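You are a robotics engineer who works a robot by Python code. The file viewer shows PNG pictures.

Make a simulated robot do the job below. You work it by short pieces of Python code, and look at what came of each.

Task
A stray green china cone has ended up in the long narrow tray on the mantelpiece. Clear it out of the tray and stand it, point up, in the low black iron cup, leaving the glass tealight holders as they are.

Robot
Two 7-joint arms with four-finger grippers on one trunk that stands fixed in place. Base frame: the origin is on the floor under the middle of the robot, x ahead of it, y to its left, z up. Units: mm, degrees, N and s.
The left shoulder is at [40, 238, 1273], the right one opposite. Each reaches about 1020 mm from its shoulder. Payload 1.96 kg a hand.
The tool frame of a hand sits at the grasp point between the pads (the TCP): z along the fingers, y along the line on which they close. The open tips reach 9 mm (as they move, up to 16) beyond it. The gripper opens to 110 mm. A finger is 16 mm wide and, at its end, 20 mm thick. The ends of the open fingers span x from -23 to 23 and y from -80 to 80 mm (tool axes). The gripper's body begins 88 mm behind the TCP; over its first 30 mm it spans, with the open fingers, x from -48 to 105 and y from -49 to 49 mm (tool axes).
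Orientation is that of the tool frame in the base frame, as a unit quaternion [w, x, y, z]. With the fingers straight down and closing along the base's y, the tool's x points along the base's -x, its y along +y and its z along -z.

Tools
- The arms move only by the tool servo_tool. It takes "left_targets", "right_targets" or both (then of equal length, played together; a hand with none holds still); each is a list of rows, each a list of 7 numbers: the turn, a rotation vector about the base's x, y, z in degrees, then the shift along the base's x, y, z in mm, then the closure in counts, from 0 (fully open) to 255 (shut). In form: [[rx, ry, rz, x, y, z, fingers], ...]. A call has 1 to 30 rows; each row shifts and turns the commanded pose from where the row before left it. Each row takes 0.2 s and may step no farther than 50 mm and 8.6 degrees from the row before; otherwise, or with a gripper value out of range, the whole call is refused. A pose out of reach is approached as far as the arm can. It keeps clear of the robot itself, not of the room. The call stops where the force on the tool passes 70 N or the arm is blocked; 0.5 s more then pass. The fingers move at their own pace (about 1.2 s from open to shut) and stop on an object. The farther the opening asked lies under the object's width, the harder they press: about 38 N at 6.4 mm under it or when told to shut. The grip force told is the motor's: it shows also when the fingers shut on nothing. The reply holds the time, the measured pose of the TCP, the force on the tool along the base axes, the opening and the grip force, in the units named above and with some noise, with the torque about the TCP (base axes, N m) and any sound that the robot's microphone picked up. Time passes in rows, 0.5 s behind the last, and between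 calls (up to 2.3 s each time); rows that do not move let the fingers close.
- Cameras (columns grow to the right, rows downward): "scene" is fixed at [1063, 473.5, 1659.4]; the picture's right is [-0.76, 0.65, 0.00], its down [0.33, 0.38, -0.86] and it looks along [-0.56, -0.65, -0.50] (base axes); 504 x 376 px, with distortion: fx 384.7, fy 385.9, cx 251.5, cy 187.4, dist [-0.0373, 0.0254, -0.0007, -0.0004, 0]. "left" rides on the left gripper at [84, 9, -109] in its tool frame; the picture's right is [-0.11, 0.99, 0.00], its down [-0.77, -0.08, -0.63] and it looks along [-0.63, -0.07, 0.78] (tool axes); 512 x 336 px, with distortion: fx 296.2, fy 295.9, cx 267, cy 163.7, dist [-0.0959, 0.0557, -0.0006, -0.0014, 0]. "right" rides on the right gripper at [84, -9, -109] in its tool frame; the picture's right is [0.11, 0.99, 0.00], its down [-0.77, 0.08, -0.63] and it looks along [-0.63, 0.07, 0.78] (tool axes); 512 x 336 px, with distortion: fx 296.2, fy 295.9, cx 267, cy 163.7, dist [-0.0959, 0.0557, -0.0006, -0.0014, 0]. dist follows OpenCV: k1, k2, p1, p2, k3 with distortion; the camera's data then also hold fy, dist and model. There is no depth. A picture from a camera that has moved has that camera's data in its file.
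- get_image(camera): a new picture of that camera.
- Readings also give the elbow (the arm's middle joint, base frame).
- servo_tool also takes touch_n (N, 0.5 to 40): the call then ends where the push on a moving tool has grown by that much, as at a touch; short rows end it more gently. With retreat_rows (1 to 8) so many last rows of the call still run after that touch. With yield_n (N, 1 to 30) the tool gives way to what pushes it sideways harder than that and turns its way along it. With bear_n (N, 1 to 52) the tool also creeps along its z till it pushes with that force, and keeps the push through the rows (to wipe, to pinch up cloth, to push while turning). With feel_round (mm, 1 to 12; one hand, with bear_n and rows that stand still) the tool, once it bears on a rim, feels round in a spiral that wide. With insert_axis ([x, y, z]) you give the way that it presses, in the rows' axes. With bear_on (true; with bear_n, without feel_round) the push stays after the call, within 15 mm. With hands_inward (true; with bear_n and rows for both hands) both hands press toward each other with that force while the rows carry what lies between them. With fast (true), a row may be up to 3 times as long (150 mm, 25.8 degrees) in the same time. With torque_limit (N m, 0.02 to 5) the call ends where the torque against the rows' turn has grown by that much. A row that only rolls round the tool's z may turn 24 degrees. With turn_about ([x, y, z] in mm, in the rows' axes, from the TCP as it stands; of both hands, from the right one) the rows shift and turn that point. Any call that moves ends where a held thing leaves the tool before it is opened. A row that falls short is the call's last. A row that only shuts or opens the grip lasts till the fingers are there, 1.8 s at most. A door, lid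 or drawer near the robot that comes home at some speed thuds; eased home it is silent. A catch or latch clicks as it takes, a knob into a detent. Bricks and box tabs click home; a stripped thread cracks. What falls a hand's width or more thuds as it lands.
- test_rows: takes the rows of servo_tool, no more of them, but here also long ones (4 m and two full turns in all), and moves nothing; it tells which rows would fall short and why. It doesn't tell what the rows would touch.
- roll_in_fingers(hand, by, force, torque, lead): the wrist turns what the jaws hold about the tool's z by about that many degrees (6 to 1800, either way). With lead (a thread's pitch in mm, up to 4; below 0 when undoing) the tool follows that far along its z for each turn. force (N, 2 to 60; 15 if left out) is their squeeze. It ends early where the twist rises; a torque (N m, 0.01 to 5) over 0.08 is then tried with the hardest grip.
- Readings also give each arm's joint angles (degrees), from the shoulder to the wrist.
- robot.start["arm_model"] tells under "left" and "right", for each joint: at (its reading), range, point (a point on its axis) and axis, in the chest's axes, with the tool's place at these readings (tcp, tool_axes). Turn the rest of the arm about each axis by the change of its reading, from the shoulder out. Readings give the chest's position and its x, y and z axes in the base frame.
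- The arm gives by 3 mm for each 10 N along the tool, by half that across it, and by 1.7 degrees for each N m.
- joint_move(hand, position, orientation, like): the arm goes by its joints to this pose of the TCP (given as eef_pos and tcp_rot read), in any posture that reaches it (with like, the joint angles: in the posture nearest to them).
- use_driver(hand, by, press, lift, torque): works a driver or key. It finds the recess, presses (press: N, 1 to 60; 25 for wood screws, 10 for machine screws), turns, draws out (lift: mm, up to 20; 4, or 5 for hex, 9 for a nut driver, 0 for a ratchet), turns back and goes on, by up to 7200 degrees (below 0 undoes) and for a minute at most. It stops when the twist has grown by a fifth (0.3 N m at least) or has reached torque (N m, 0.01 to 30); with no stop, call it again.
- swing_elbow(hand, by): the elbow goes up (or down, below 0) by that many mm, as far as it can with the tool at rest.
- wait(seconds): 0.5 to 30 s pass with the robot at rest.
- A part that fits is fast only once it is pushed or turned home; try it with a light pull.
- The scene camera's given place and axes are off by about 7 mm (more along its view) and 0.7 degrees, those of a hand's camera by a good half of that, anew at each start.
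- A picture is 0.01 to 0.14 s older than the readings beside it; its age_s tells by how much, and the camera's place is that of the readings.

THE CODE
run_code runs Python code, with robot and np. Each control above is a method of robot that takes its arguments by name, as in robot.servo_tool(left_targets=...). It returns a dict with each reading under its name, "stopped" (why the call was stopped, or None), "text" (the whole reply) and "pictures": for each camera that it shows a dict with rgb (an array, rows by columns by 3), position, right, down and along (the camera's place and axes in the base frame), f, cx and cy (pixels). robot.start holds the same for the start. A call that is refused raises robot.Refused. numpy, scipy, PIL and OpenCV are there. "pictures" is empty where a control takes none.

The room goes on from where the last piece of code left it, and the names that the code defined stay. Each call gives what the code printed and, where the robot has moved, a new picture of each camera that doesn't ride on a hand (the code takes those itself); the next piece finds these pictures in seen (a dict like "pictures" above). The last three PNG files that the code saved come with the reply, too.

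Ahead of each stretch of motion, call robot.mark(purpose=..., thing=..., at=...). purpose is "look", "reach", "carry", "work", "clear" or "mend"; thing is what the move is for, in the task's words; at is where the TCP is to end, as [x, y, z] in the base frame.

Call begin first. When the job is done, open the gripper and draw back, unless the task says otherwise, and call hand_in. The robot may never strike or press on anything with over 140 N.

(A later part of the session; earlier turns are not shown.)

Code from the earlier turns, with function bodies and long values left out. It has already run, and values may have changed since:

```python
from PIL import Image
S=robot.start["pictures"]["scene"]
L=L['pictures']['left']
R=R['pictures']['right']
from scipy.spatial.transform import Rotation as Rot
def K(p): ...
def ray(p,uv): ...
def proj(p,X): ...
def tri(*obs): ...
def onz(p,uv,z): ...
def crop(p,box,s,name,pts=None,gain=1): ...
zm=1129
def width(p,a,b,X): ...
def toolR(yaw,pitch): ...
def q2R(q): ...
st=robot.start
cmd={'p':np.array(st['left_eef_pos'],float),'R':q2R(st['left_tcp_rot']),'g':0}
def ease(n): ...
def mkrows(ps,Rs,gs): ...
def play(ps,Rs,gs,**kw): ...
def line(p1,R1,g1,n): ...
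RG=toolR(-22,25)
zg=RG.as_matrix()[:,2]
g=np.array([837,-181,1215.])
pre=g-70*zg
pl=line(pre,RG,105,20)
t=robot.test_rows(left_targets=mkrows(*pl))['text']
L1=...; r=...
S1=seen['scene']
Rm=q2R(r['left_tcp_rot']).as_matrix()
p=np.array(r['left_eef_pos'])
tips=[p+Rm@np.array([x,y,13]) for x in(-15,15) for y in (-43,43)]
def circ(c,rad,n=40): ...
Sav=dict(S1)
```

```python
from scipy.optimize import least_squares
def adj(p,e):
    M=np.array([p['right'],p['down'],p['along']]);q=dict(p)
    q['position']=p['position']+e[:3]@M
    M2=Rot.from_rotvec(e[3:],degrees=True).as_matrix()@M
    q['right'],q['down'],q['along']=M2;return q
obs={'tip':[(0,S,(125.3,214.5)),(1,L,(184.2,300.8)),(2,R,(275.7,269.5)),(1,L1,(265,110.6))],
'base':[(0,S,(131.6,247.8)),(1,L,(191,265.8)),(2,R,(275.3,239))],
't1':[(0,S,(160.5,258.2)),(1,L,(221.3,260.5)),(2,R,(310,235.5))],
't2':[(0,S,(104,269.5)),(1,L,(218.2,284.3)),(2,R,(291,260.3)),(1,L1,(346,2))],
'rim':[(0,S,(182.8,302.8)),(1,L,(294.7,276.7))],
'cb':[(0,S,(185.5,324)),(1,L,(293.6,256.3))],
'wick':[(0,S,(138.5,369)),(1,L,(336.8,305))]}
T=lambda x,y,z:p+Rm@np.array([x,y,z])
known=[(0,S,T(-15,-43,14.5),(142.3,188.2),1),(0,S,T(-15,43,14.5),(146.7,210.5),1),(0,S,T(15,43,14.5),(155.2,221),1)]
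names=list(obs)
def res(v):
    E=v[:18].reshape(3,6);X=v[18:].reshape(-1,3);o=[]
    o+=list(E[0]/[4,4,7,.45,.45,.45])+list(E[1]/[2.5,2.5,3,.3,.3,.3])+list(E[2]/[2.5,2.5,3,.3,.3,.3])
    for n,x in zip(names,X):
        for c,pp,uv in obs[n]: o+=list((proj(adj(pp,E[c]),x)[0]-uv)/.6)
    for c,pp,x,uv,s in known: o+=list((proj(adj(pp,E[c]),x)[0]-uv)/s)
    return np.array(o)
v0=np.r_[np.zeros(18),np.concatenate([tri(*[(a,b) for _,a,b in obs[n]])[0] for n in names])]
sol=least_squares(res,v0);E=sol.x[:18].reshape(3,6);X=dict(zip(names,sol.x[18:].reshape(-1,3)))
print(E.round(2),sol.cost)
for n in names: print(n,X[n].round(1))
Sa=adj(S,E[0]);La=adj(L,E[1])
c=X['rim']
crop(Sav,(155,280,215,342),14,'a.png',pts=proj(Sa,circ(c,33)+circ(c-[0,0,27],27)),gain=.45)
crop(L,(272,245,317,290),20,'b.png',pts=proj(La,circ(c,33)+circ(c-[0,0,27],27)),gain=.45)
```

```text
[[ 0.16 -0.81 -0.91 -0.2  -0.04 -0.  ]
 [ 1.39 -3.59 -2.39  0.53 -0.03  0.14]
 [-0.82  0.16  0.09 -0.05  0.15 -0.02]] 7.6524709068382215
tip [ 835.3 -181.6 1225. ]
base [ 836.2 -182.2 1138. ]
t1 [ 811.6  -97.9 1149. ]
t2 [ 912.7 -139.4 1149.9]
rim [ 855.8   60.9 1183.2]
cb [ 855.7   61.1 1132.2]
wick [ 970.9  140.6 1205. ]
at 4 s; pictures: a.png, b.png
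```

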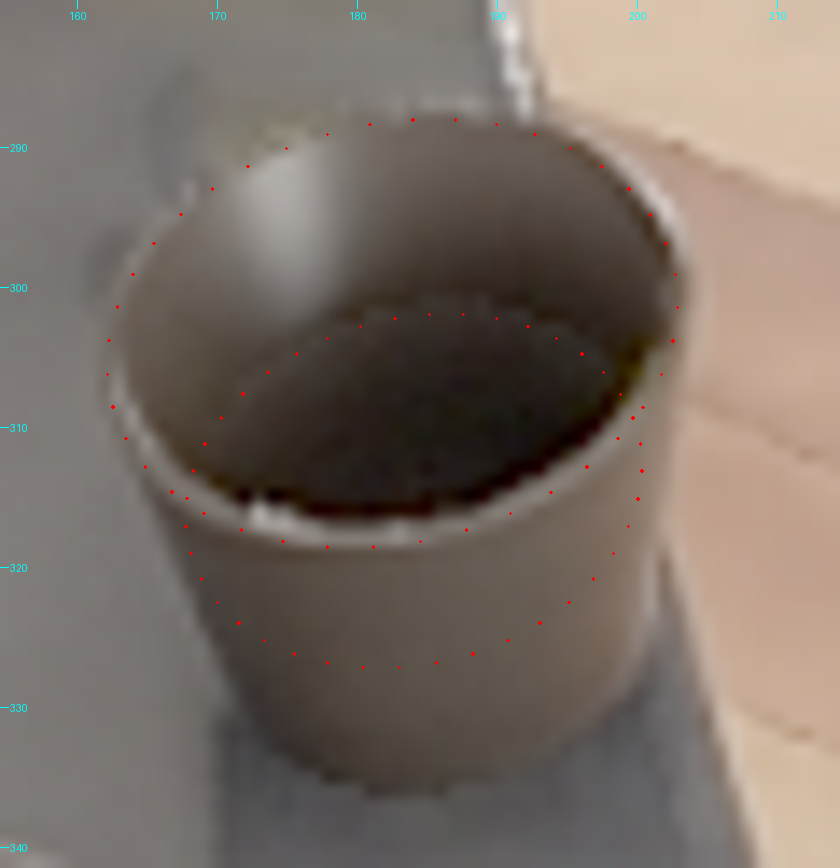

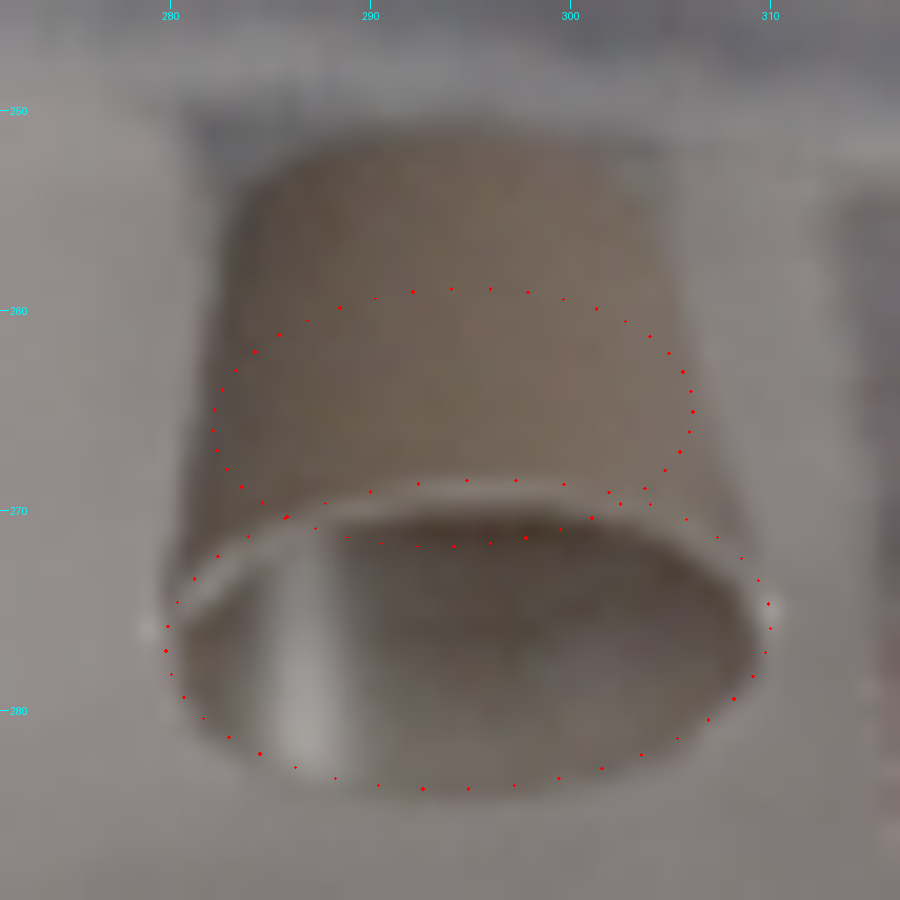

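```python
cmd['p']=np.array(r['left_eef_pos'],float)
g=np.array([838.9,-184.8,1215.])
robot.mark(purpose='reach',thing='green china cone',at=[float(v) for v in g])
ps,Rs,gs=line(g,RG,150,8)
for k in (175,195,210,222,222,222):
    ps.append(g);Rs.append(RG);gs.append(k)
r=play(ps,Rs,gs)
L2=robot.get_image(camera='left')['pictures']['left'];S2=robot.get_image(camera='scene')['pictures']['scene']
Image.fromarray(L2['rgb']).resize((1536,1008),Image.LANCZOS).save('l.png')
crop(S2,(90,160,220,280),8,'a.png')
```

```text
clock: 8.4
left_eef_pos: [836.1, -183.5, 1215.2]
left_tcp_rot: [0.525, 0.16, 0.829, -0.104]
left_contact_force: [-1.2, -0.8, 0.2]
left_mean force: [-0.22, -0.05, 0.38]
left_wrist_torque: [-0.01, -0.01, 0.02]
left_gripper_width: 19.8
left_finger_force: 21.0
left_joint angles: [96.7, -1.1, -95.5, 66.0, -154.4, 56.5, -125.7]
left_elbow: [478.4, 194.8, 1320.5]
right_eef_pos: [312.1, -191.5, 1480.6]
right_tcp_rot: [0.0, 0.061, 0.998, 0.002]
right_contact_force: [-0.6, -0.4, 0.7]
right_mean force: [-0.1, -0.11, -0.01]
right_wrist_torque: [-0.02, 0.01, -0.03]
right_gripper_width: 109.8
right_finger_force: 0.1
right_joint angles: [140.0, 39.8, -78.8, 109.2, -94.5, 146.8, -147.0]
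right_elbow: [267.8, -497.7, 1553.4]
left joints allow a turn about the tool's z of: [100.0, -310.0]
chest position: [0.5, 0.1, 1273.1]
chest axes: [[1.0, 0.0, 0.0], [0.0, 1.0, 0.0], [0.0, 0.0, 1.0]]
at 8 s; pictures: scene, l.png, a.png
```

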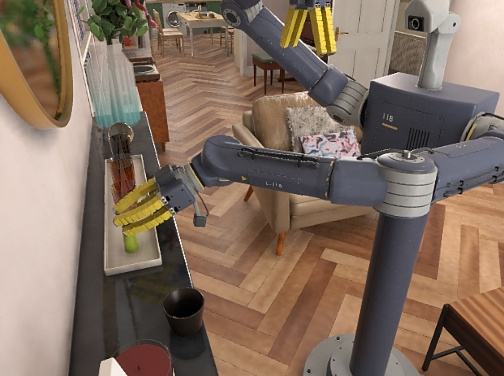

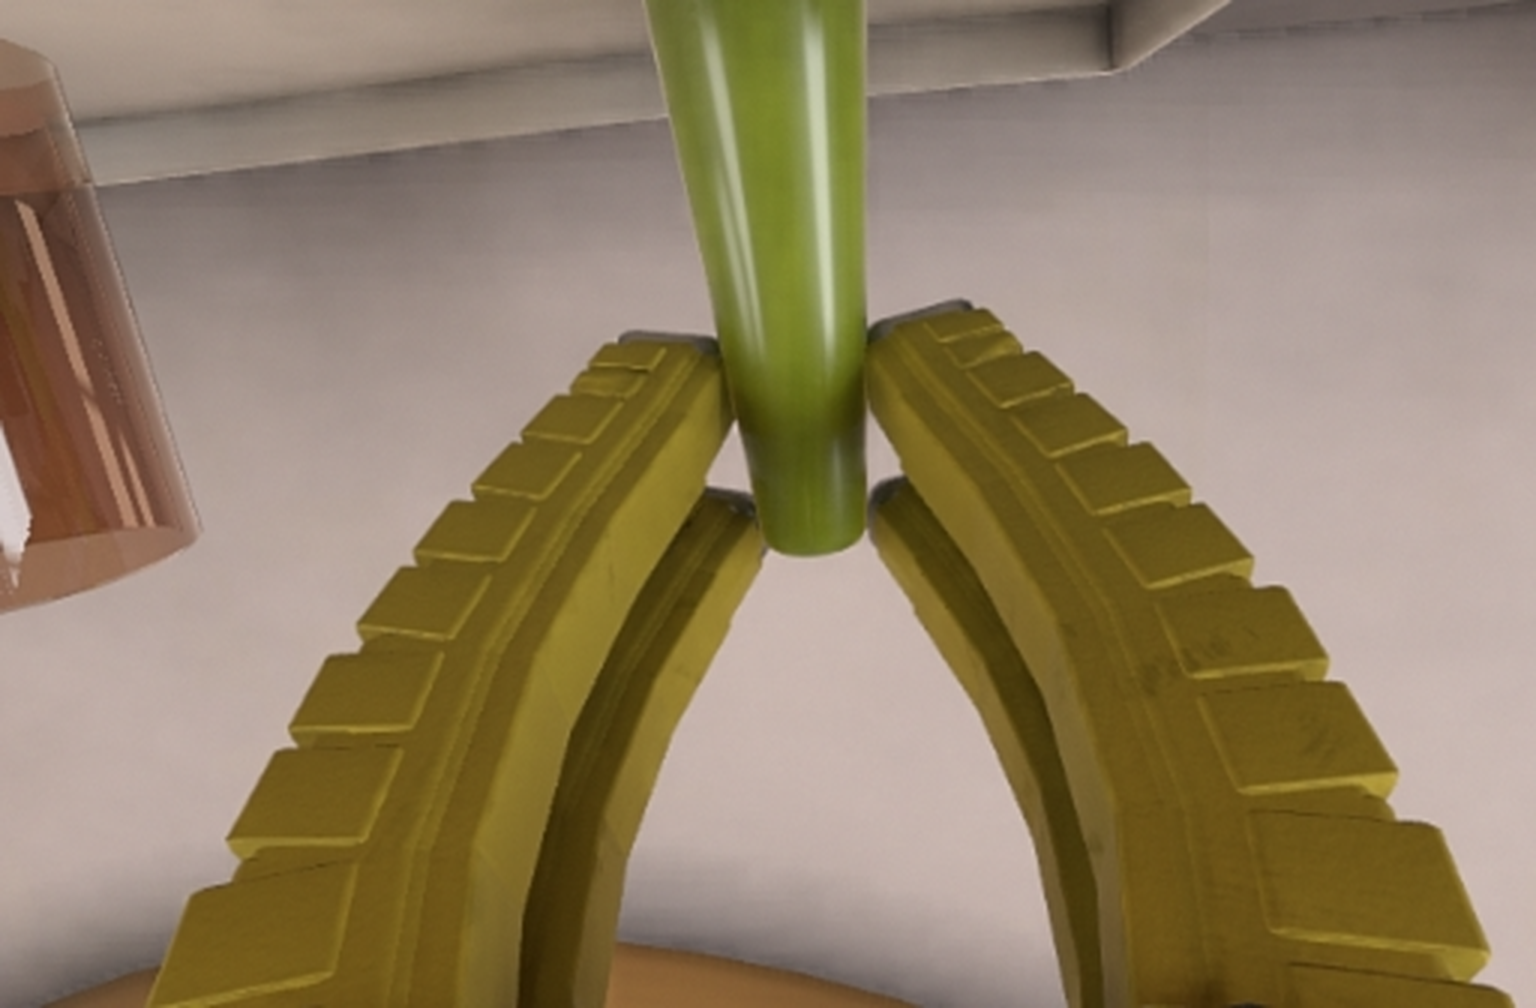

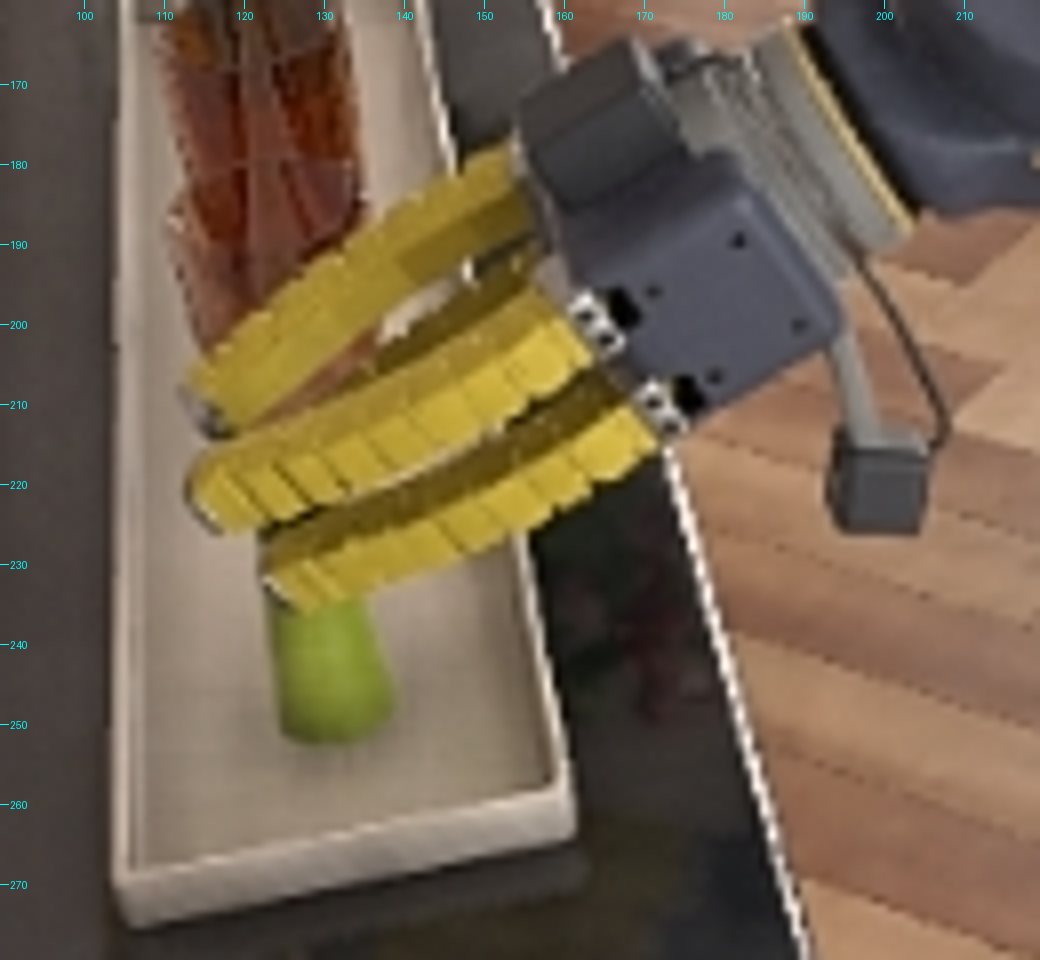

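```python
p0=np.array(r['left_eef_pos'],float);cmd['p']=p0.copy();pg=p0.copy()
d=np.array([20.3,242.9,0])
def bez(P,t):
    P=[np.array(x,float) for x in P]
    while len(P)>1: P=[a+(b-a)*t for a,b in zip(P,P[1:])]
    return P[0]
P=[p0,p0+[0,0,85],p0+d*.55+[0,0,95],p0+d+[0,0,64]]
ps=[bez(P,t) for t in ease(18)]
print(np.round(np.array(ps)-p0))
pl=(ps,[RG]*18,[222]*18)
t=robot.test_rows(left_targets=mkrows(*pl))['text'];print(t)
if 'every row' in t:
    robot.mark(purpose='carry',thing='green china cone',at=[float(v) for v in p0+d+[0,0,20]])
    r=play(*pl)
    L3=robot.get_image(camera='left')['pictures']['left'];S3=robot.get_image(camera='scene')['pictures']['scene']
    Image.fromarray(L3['rgb']).resize((1536,1008),Image.LANCZOS).save('l.png')
    crop(S3,(130,200,290,345),7,'a.png',pts=proj(Sa,circ(c,33)+circ([c[0],c[1],1138+64],15)),gain=.7)
```

```text
[[  0.   0.   2.]
 [  0.   0.   7.]
 [  0.   2.  16.]
 [  0.   5.  27.]
 [  1.  12.  39.]
 [  2.  23.  50.]
 [  3.  38.  61.]
 [  5.  57.  69.]
 [  7.  80.  76.]
 [  9. 106.  79.]
 [ 11. 133.  80.]
 [ 13. 159.  79.]
 [ 15. 183.  76.]
 [ 17. 204.  73.]
 [ 18. 221.  70.]
 [ 19. 233.  67.]
 [ 20. 240.  65.]
 [ 20. 243.  64.]]
every row is in reach
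clock: 12.4
left_eef_pos: [857.1, 60.2, 1278.7]
left_tcp_rot: [0.525, 0.16, 0.829, -0.104]
left_contact_force: [0.0, -0.6, 0.7]
left_wrist_torque: [-0.04, -0.01, -0.02]
left_gripper_width: 19.8
left_finger_force: 20.4
left_joint angles: [100.8, 25.9, -92.4, 81.3, -140.4, 50.5, -140.1]
left_elbow: [446.0, 403.9, 1347.3]
right_eef_pos: [312.1, -191.4, 1480.6]
right_tcp_rot: [0.0, 0.061, 0.998, 0.002]
right_contact_force: [0.7, -0.3, 0.9]
right_wrist_torque: [0.0, -0.01, -0.01]
right_gripper_width: 109.8
right_finger_force: 0.1
right_joint angles: [140.0, 39.8, -78.8, 109.2, -94.5, 146.8, -147.0]
right_elbow: [267.8, -497.7, 1553.4]
left joints allow a turn about the tool's z of: [100.0, -340.0]
chest position: [0.5, 0.2, 1273.1]
chest axes: [[1.0, 0.0, 0.0], [0.0, 1.0, -0.0001], [0.0, 0.0001, 1.0]]
at 12 s; pictures: scene, l.png, a.png
```

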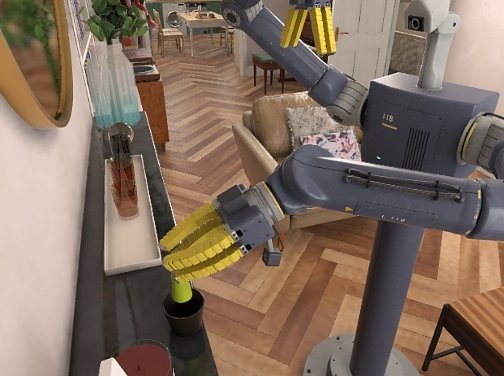

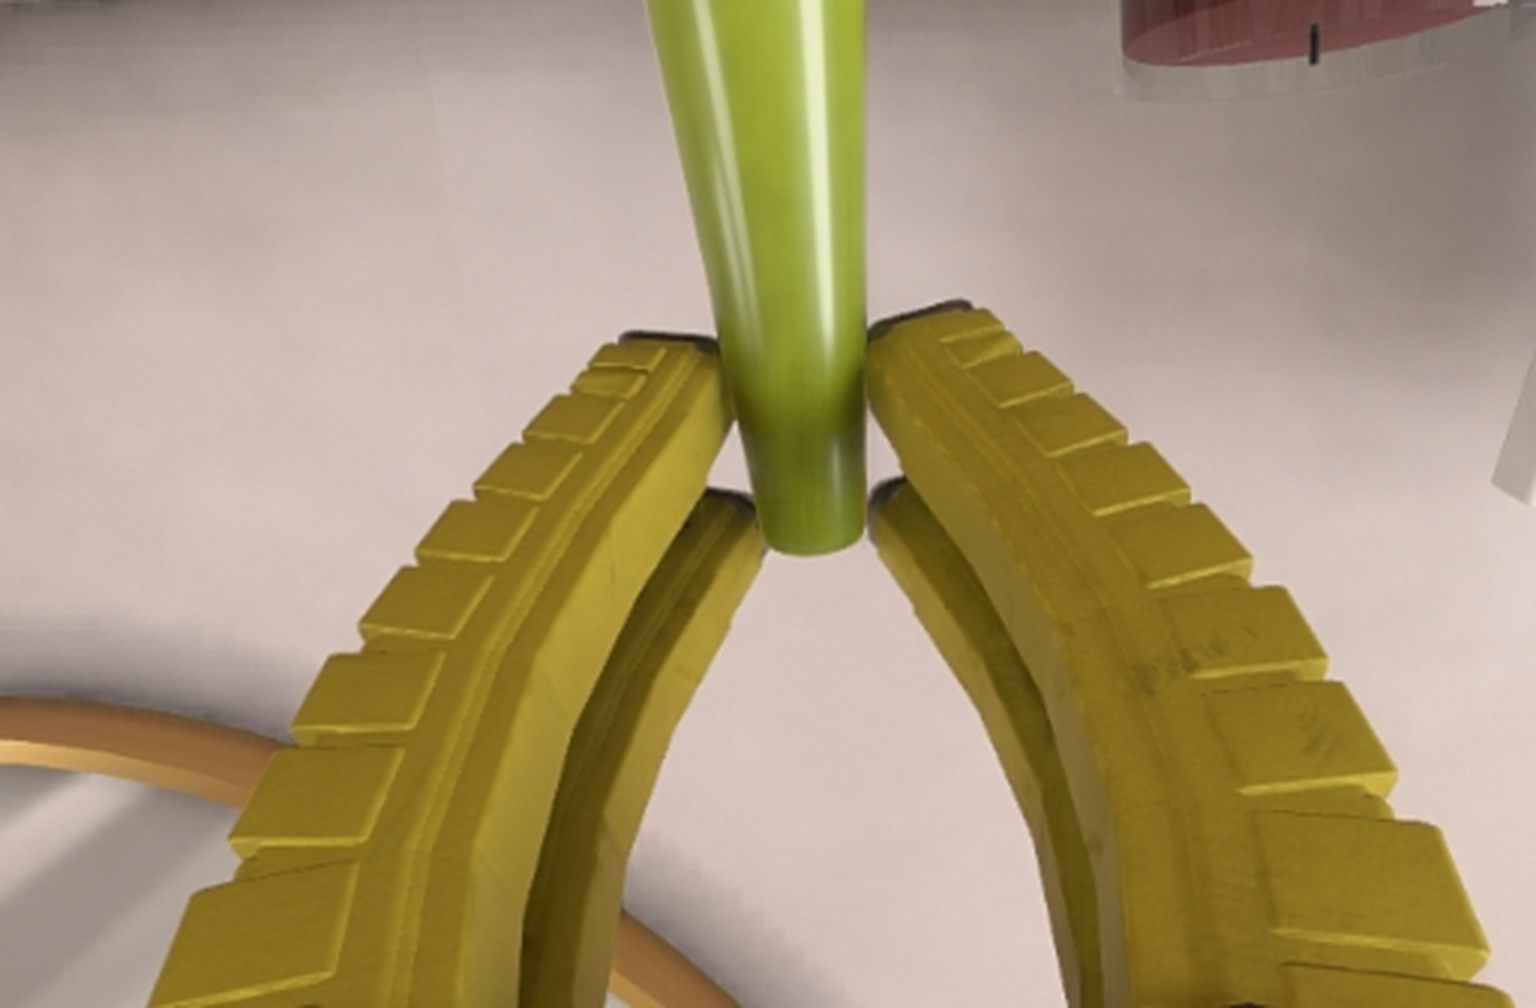

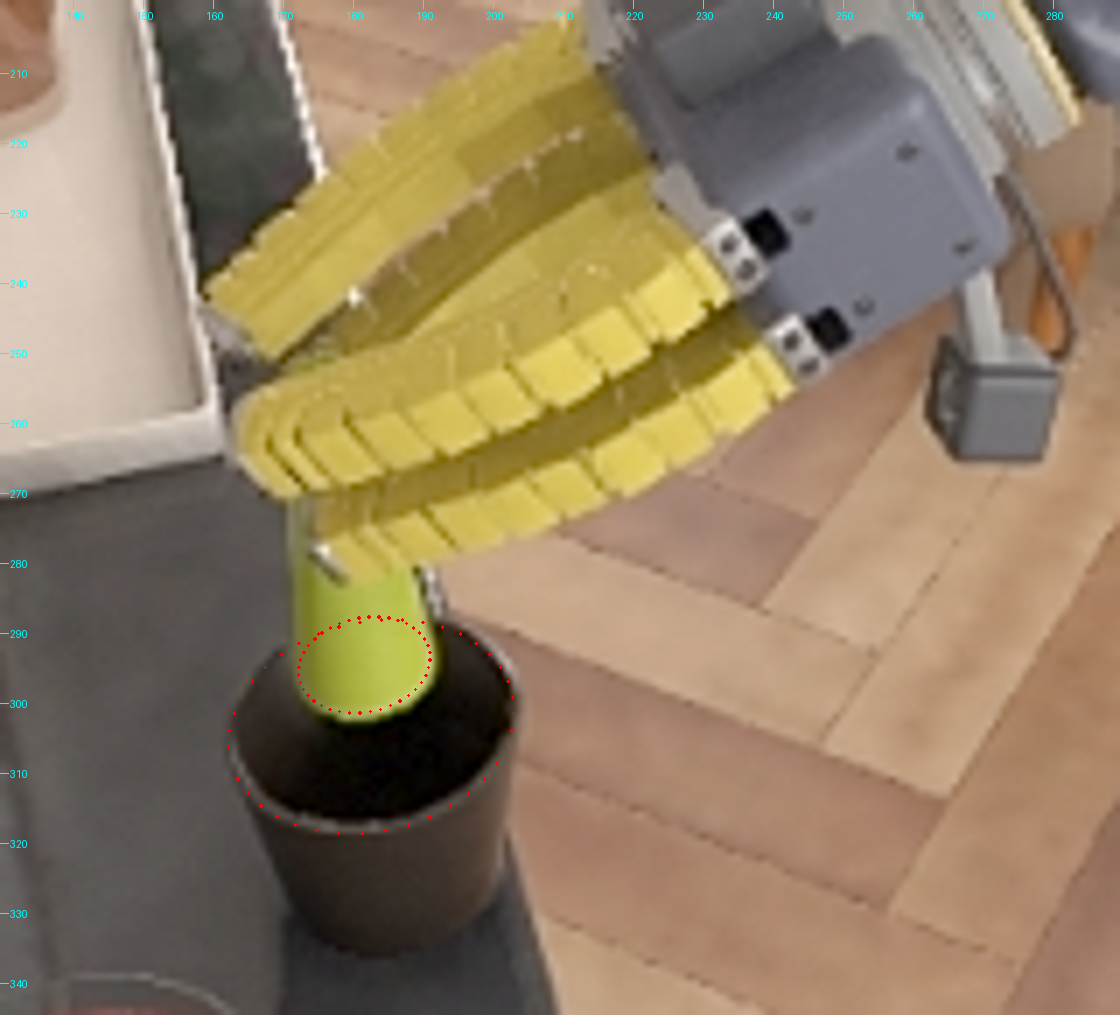

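```python
steps=[3,5,5,5,5,5,4,3]+[1.5]*21
ps=[cmd['p']+[0,0,-z] for z in np.cumsum(steps)]
robot.mark(purpose='carry',thing='green china cone',at=[856.5,60.,1234.])
r=play(ps,[RG]*len(ps),[222]*len(ps),touch_n=2.5)
L4=robot.get_image(camera='left')['pictures']['left'];S4=robot.get_image(camera='scene')['pictures']['scene']
Image.fromarray(L4['rgb']).resize((1536,1008),Image.LANCZOS).save('l.png')
crop(S4,(130,200,290,345),7,'a.png',pts=proj(Sa,circ(c,33)+circ([c[0],c[1],1138+r['left_eef_pos'][2]-pg[2]],15)),gain=.7)
```

```text
clock: 19.0
left_eef_pos: [857.3, 59.7, 1215.6]
left_tcp_rot: [0.525, 0.16, 0.829, -0.104]
left_contact_force: [-0.2, 0.9, 1.0]
left_wrist_torque: [0.0, -0.03, 0.03]
left_gripper_width: 19.8
left_finger_force: 20.7
left_joint angles: [95.3, 26.4, -92.8, 83.1, -148.0, 48.5, -134.5]
left_elbow: [450.8, 406.7, 1307.4]
right_eef_pos: [312.1, -191.5, 1480.6]
right_tcp_rot: [0.0, 0.061, 0.998, 0.002]
right_contact_force: [0.7, 0.2, 0.0]
right_wrist_torque: [0.0, -0.01, 0.01]
right_gripper_width: 109.8
right_finger_force: 0.0
right_joint angles: [140.0, 39.8, -78.8, 109.2, -94.5, 146.8, -147.0]
right_elbow: [267.8, -497.7, 1553.4]
left joints allow a turn about the tool's z of: [110.0, -340.0]
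chest position: [0.5, 0.1, 1273.1]
chest axes: [[1.0, 0.0, 0.0], [0.0, 1.0, 0.0], [0.0, 0.0, 1.0]]
stopped in row 29 (left hand): the force on the tool changed by as much as was asked; the commanded pose now lies on the row's line, as far along as the tool got
at 19 s; pictures: scene, l.png, a.png
```

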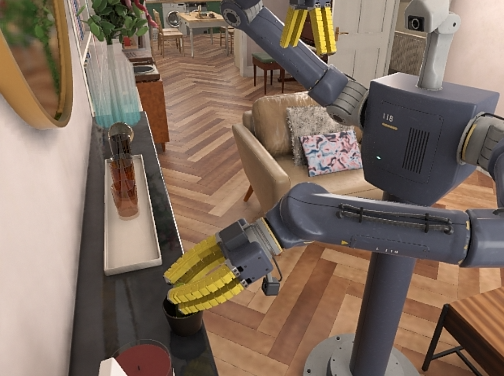

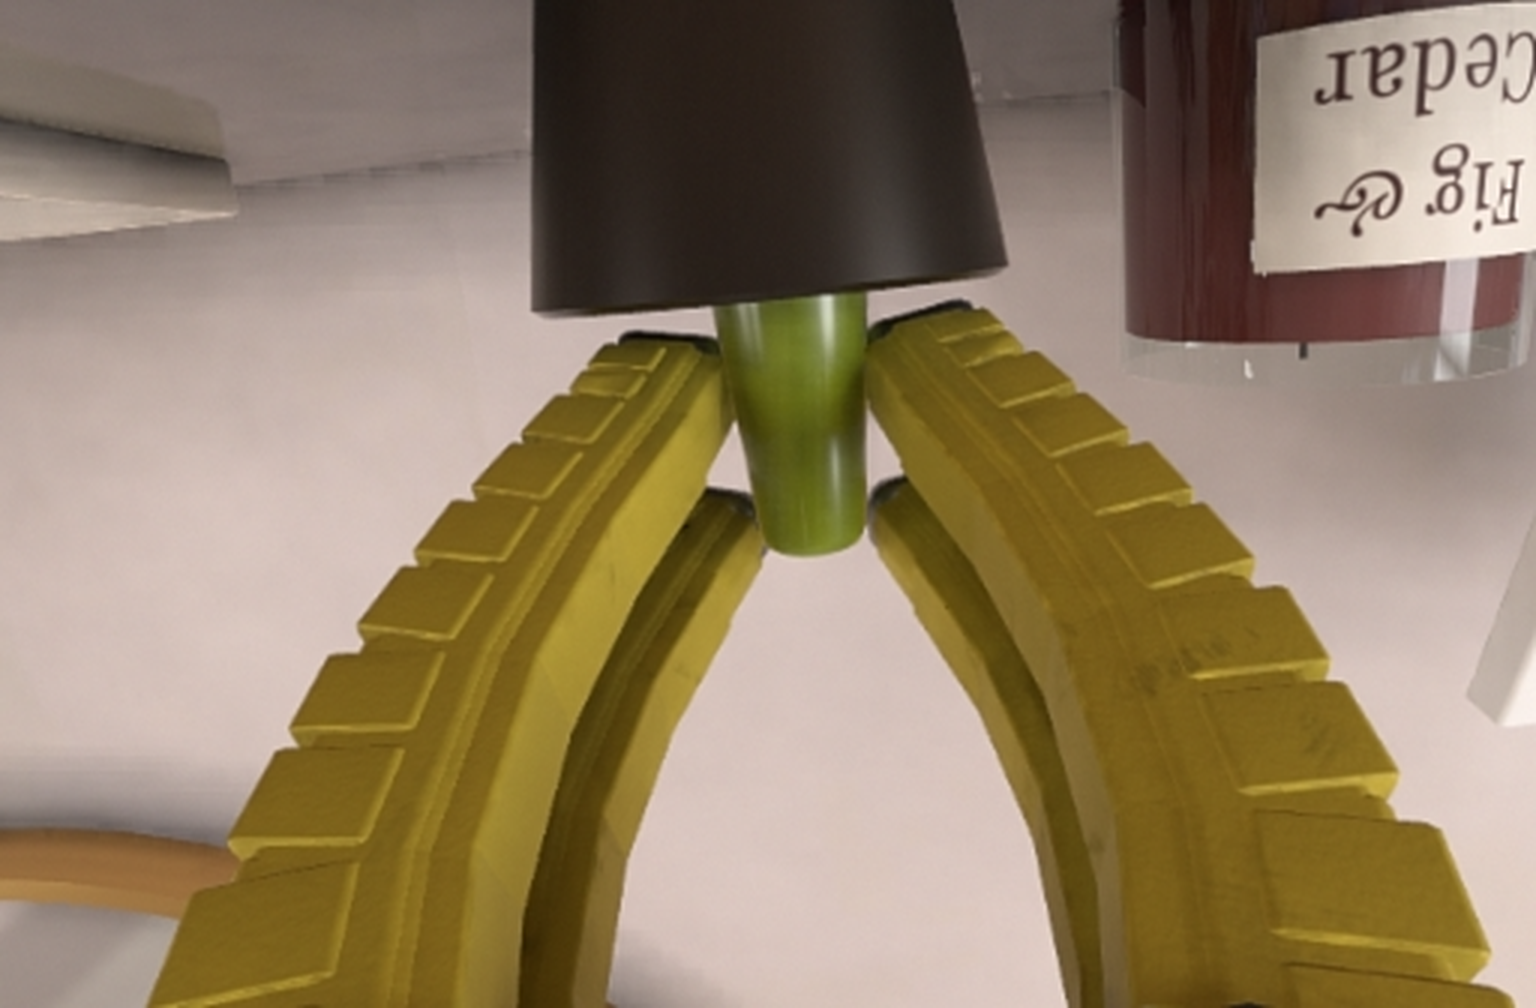

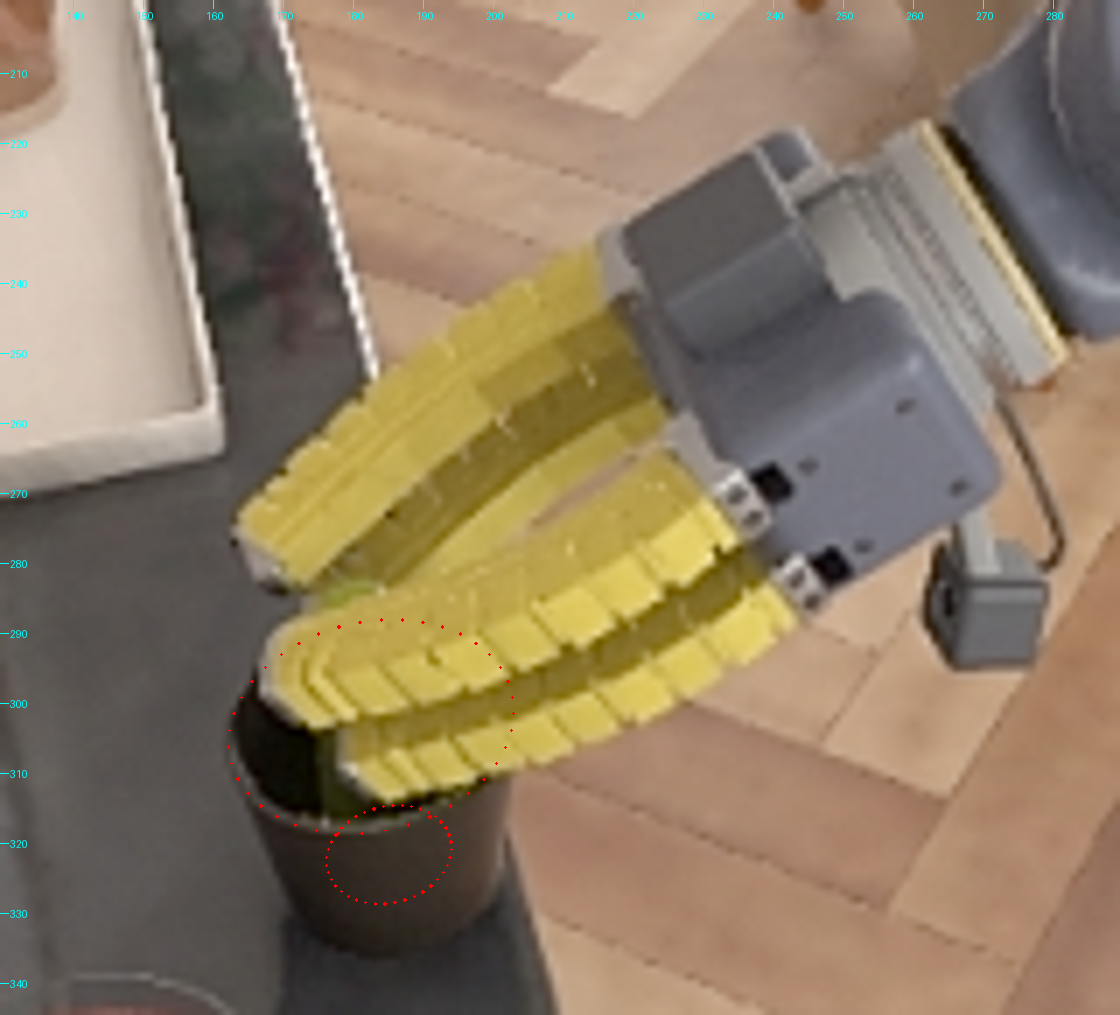

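```python
p0=cmd['p'].copy();end=p0-150*zg+[0,0,20]
robot.mark(purpose='clear',thing='green china cone',at=[float(v) for v in end])
ps=[p0]*5;gs=[208,192,172,152,140]
for k in ease(11):
    ps.append(p0+(end-p0)*k);gs.append(140*(1-k))
r=play(ps,[RG]*len(ps),gs)
L5=robot.get_image(camera='left')['pictures']['left'];S5=robot.get_image(camera='scene')['pictures']['scene'];R5=robot.get_image(camera='right')['pictures']['right']
Image.fromarray(L5['rgb']).resize((1024,672),Image.LANCZOS).save('l.png')
Image.fromarray(np.vstack([R['rgb'][160:320,100:420],R5['rgb'][160:320,100:420]])).resize((960,960),Image.LANCZOS).save('r.png')
Image.fromarray(np.hstack([S['rgb'][100:376,70:230],S5['rgb'][100:376,70:230]])).resize((1280,1104),Image.LANCZOS).save('a.png')
```

```text
clock: 23.4
left_eef_pos: [730.3, 111.4, 1298.7]
left_tcp_rot: [0.529, 0.161, 0.827, -0.103]
left_contact_force: [0.9, 0.1, 0.2]
left_wrist_torque: [0.03, 0.01, -0.05]
left_gripper_width: 108.9
left_finger_force: 0.5
left_joint angles: [105.6, 40.0, -92.7, 109.0, -148.9, 62.6, -131.5]
left_elbow: [386.4, 499.3, 1367.8]
right_eef_pos: [312.0, -191.5, 1480.6]
right_tcp_rot: [0.0, 0.061, 0.998, 0.002]
right_contact_force: [-0.7, -1.5, 0.2]
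right_wrist_torque: [-0.02, -0.02, 0.0]
right_gripper_width: 109.8
right_finger_force: 0.0
right_joint angles: [140.0, 39.8, -78.8, 109.2, -94.5, 146.8, -147.0]
right_elbow: [267.8, -497.7, 1553.4]
left joints allow a turn about the tool's z of: [100.0, -340.0]
chest position: [0.4, 0.1, 1273.1]
chest axes: [[1.0, 0.0, 0.0001], [0.0, 1.0, 0.0], [-0.0001, 0.0, 1.0]]
at 23 s; pictures: scene, l.png, r.png, a.png
```

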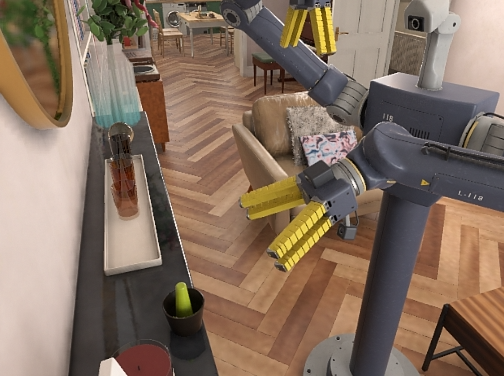

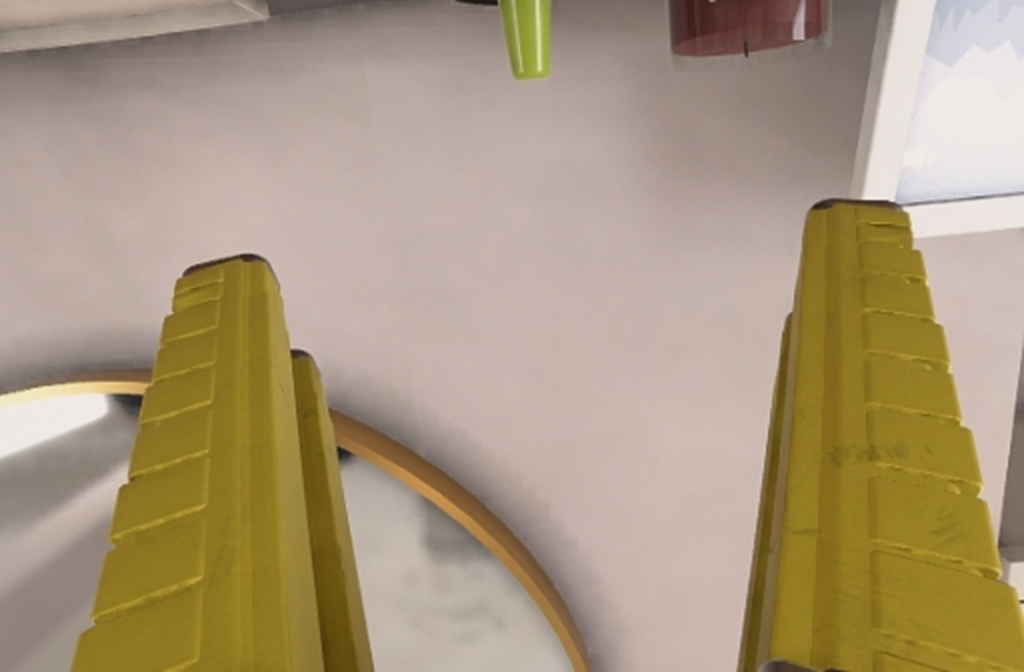

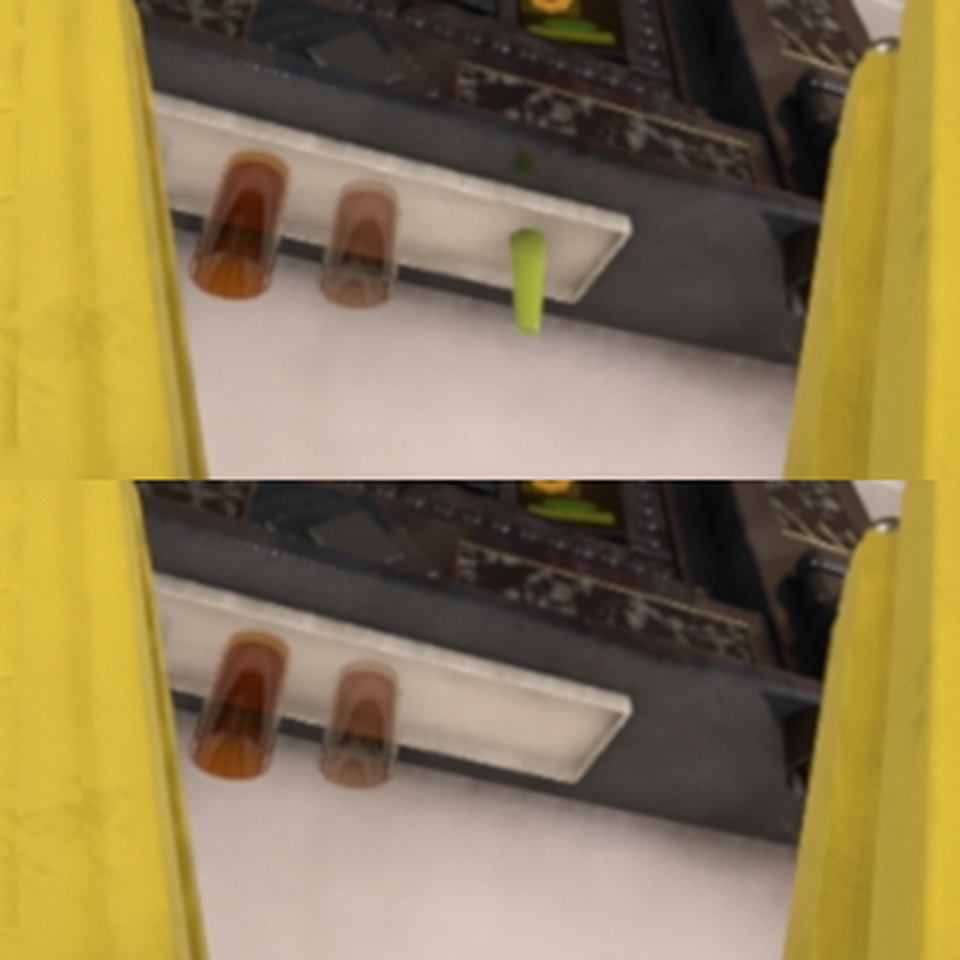

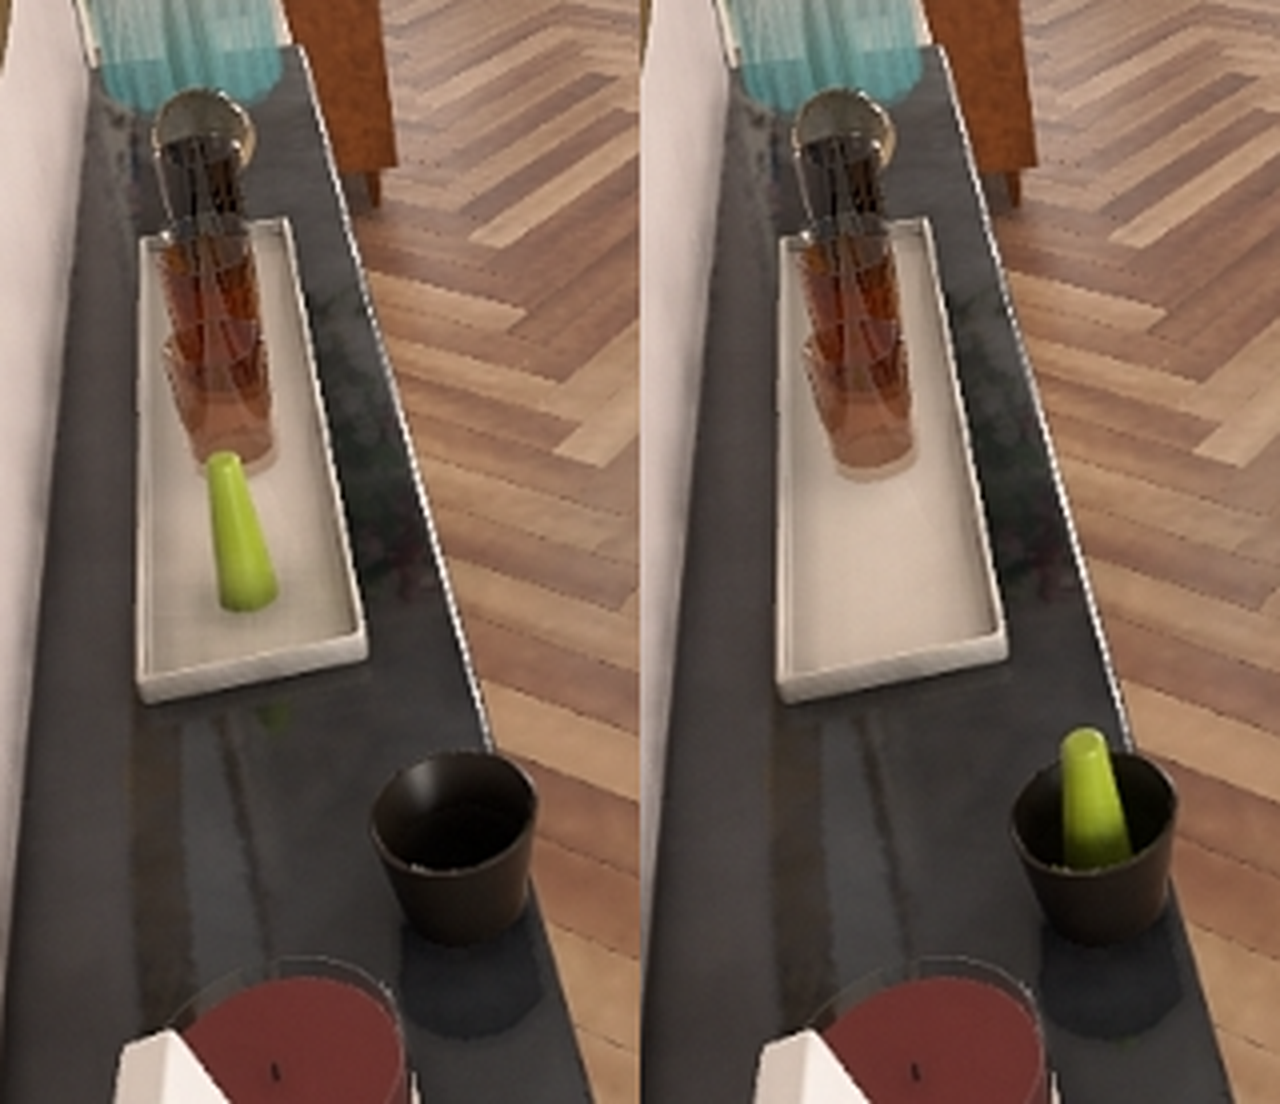

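Request:
hand_in()

```text
Handed in.
```

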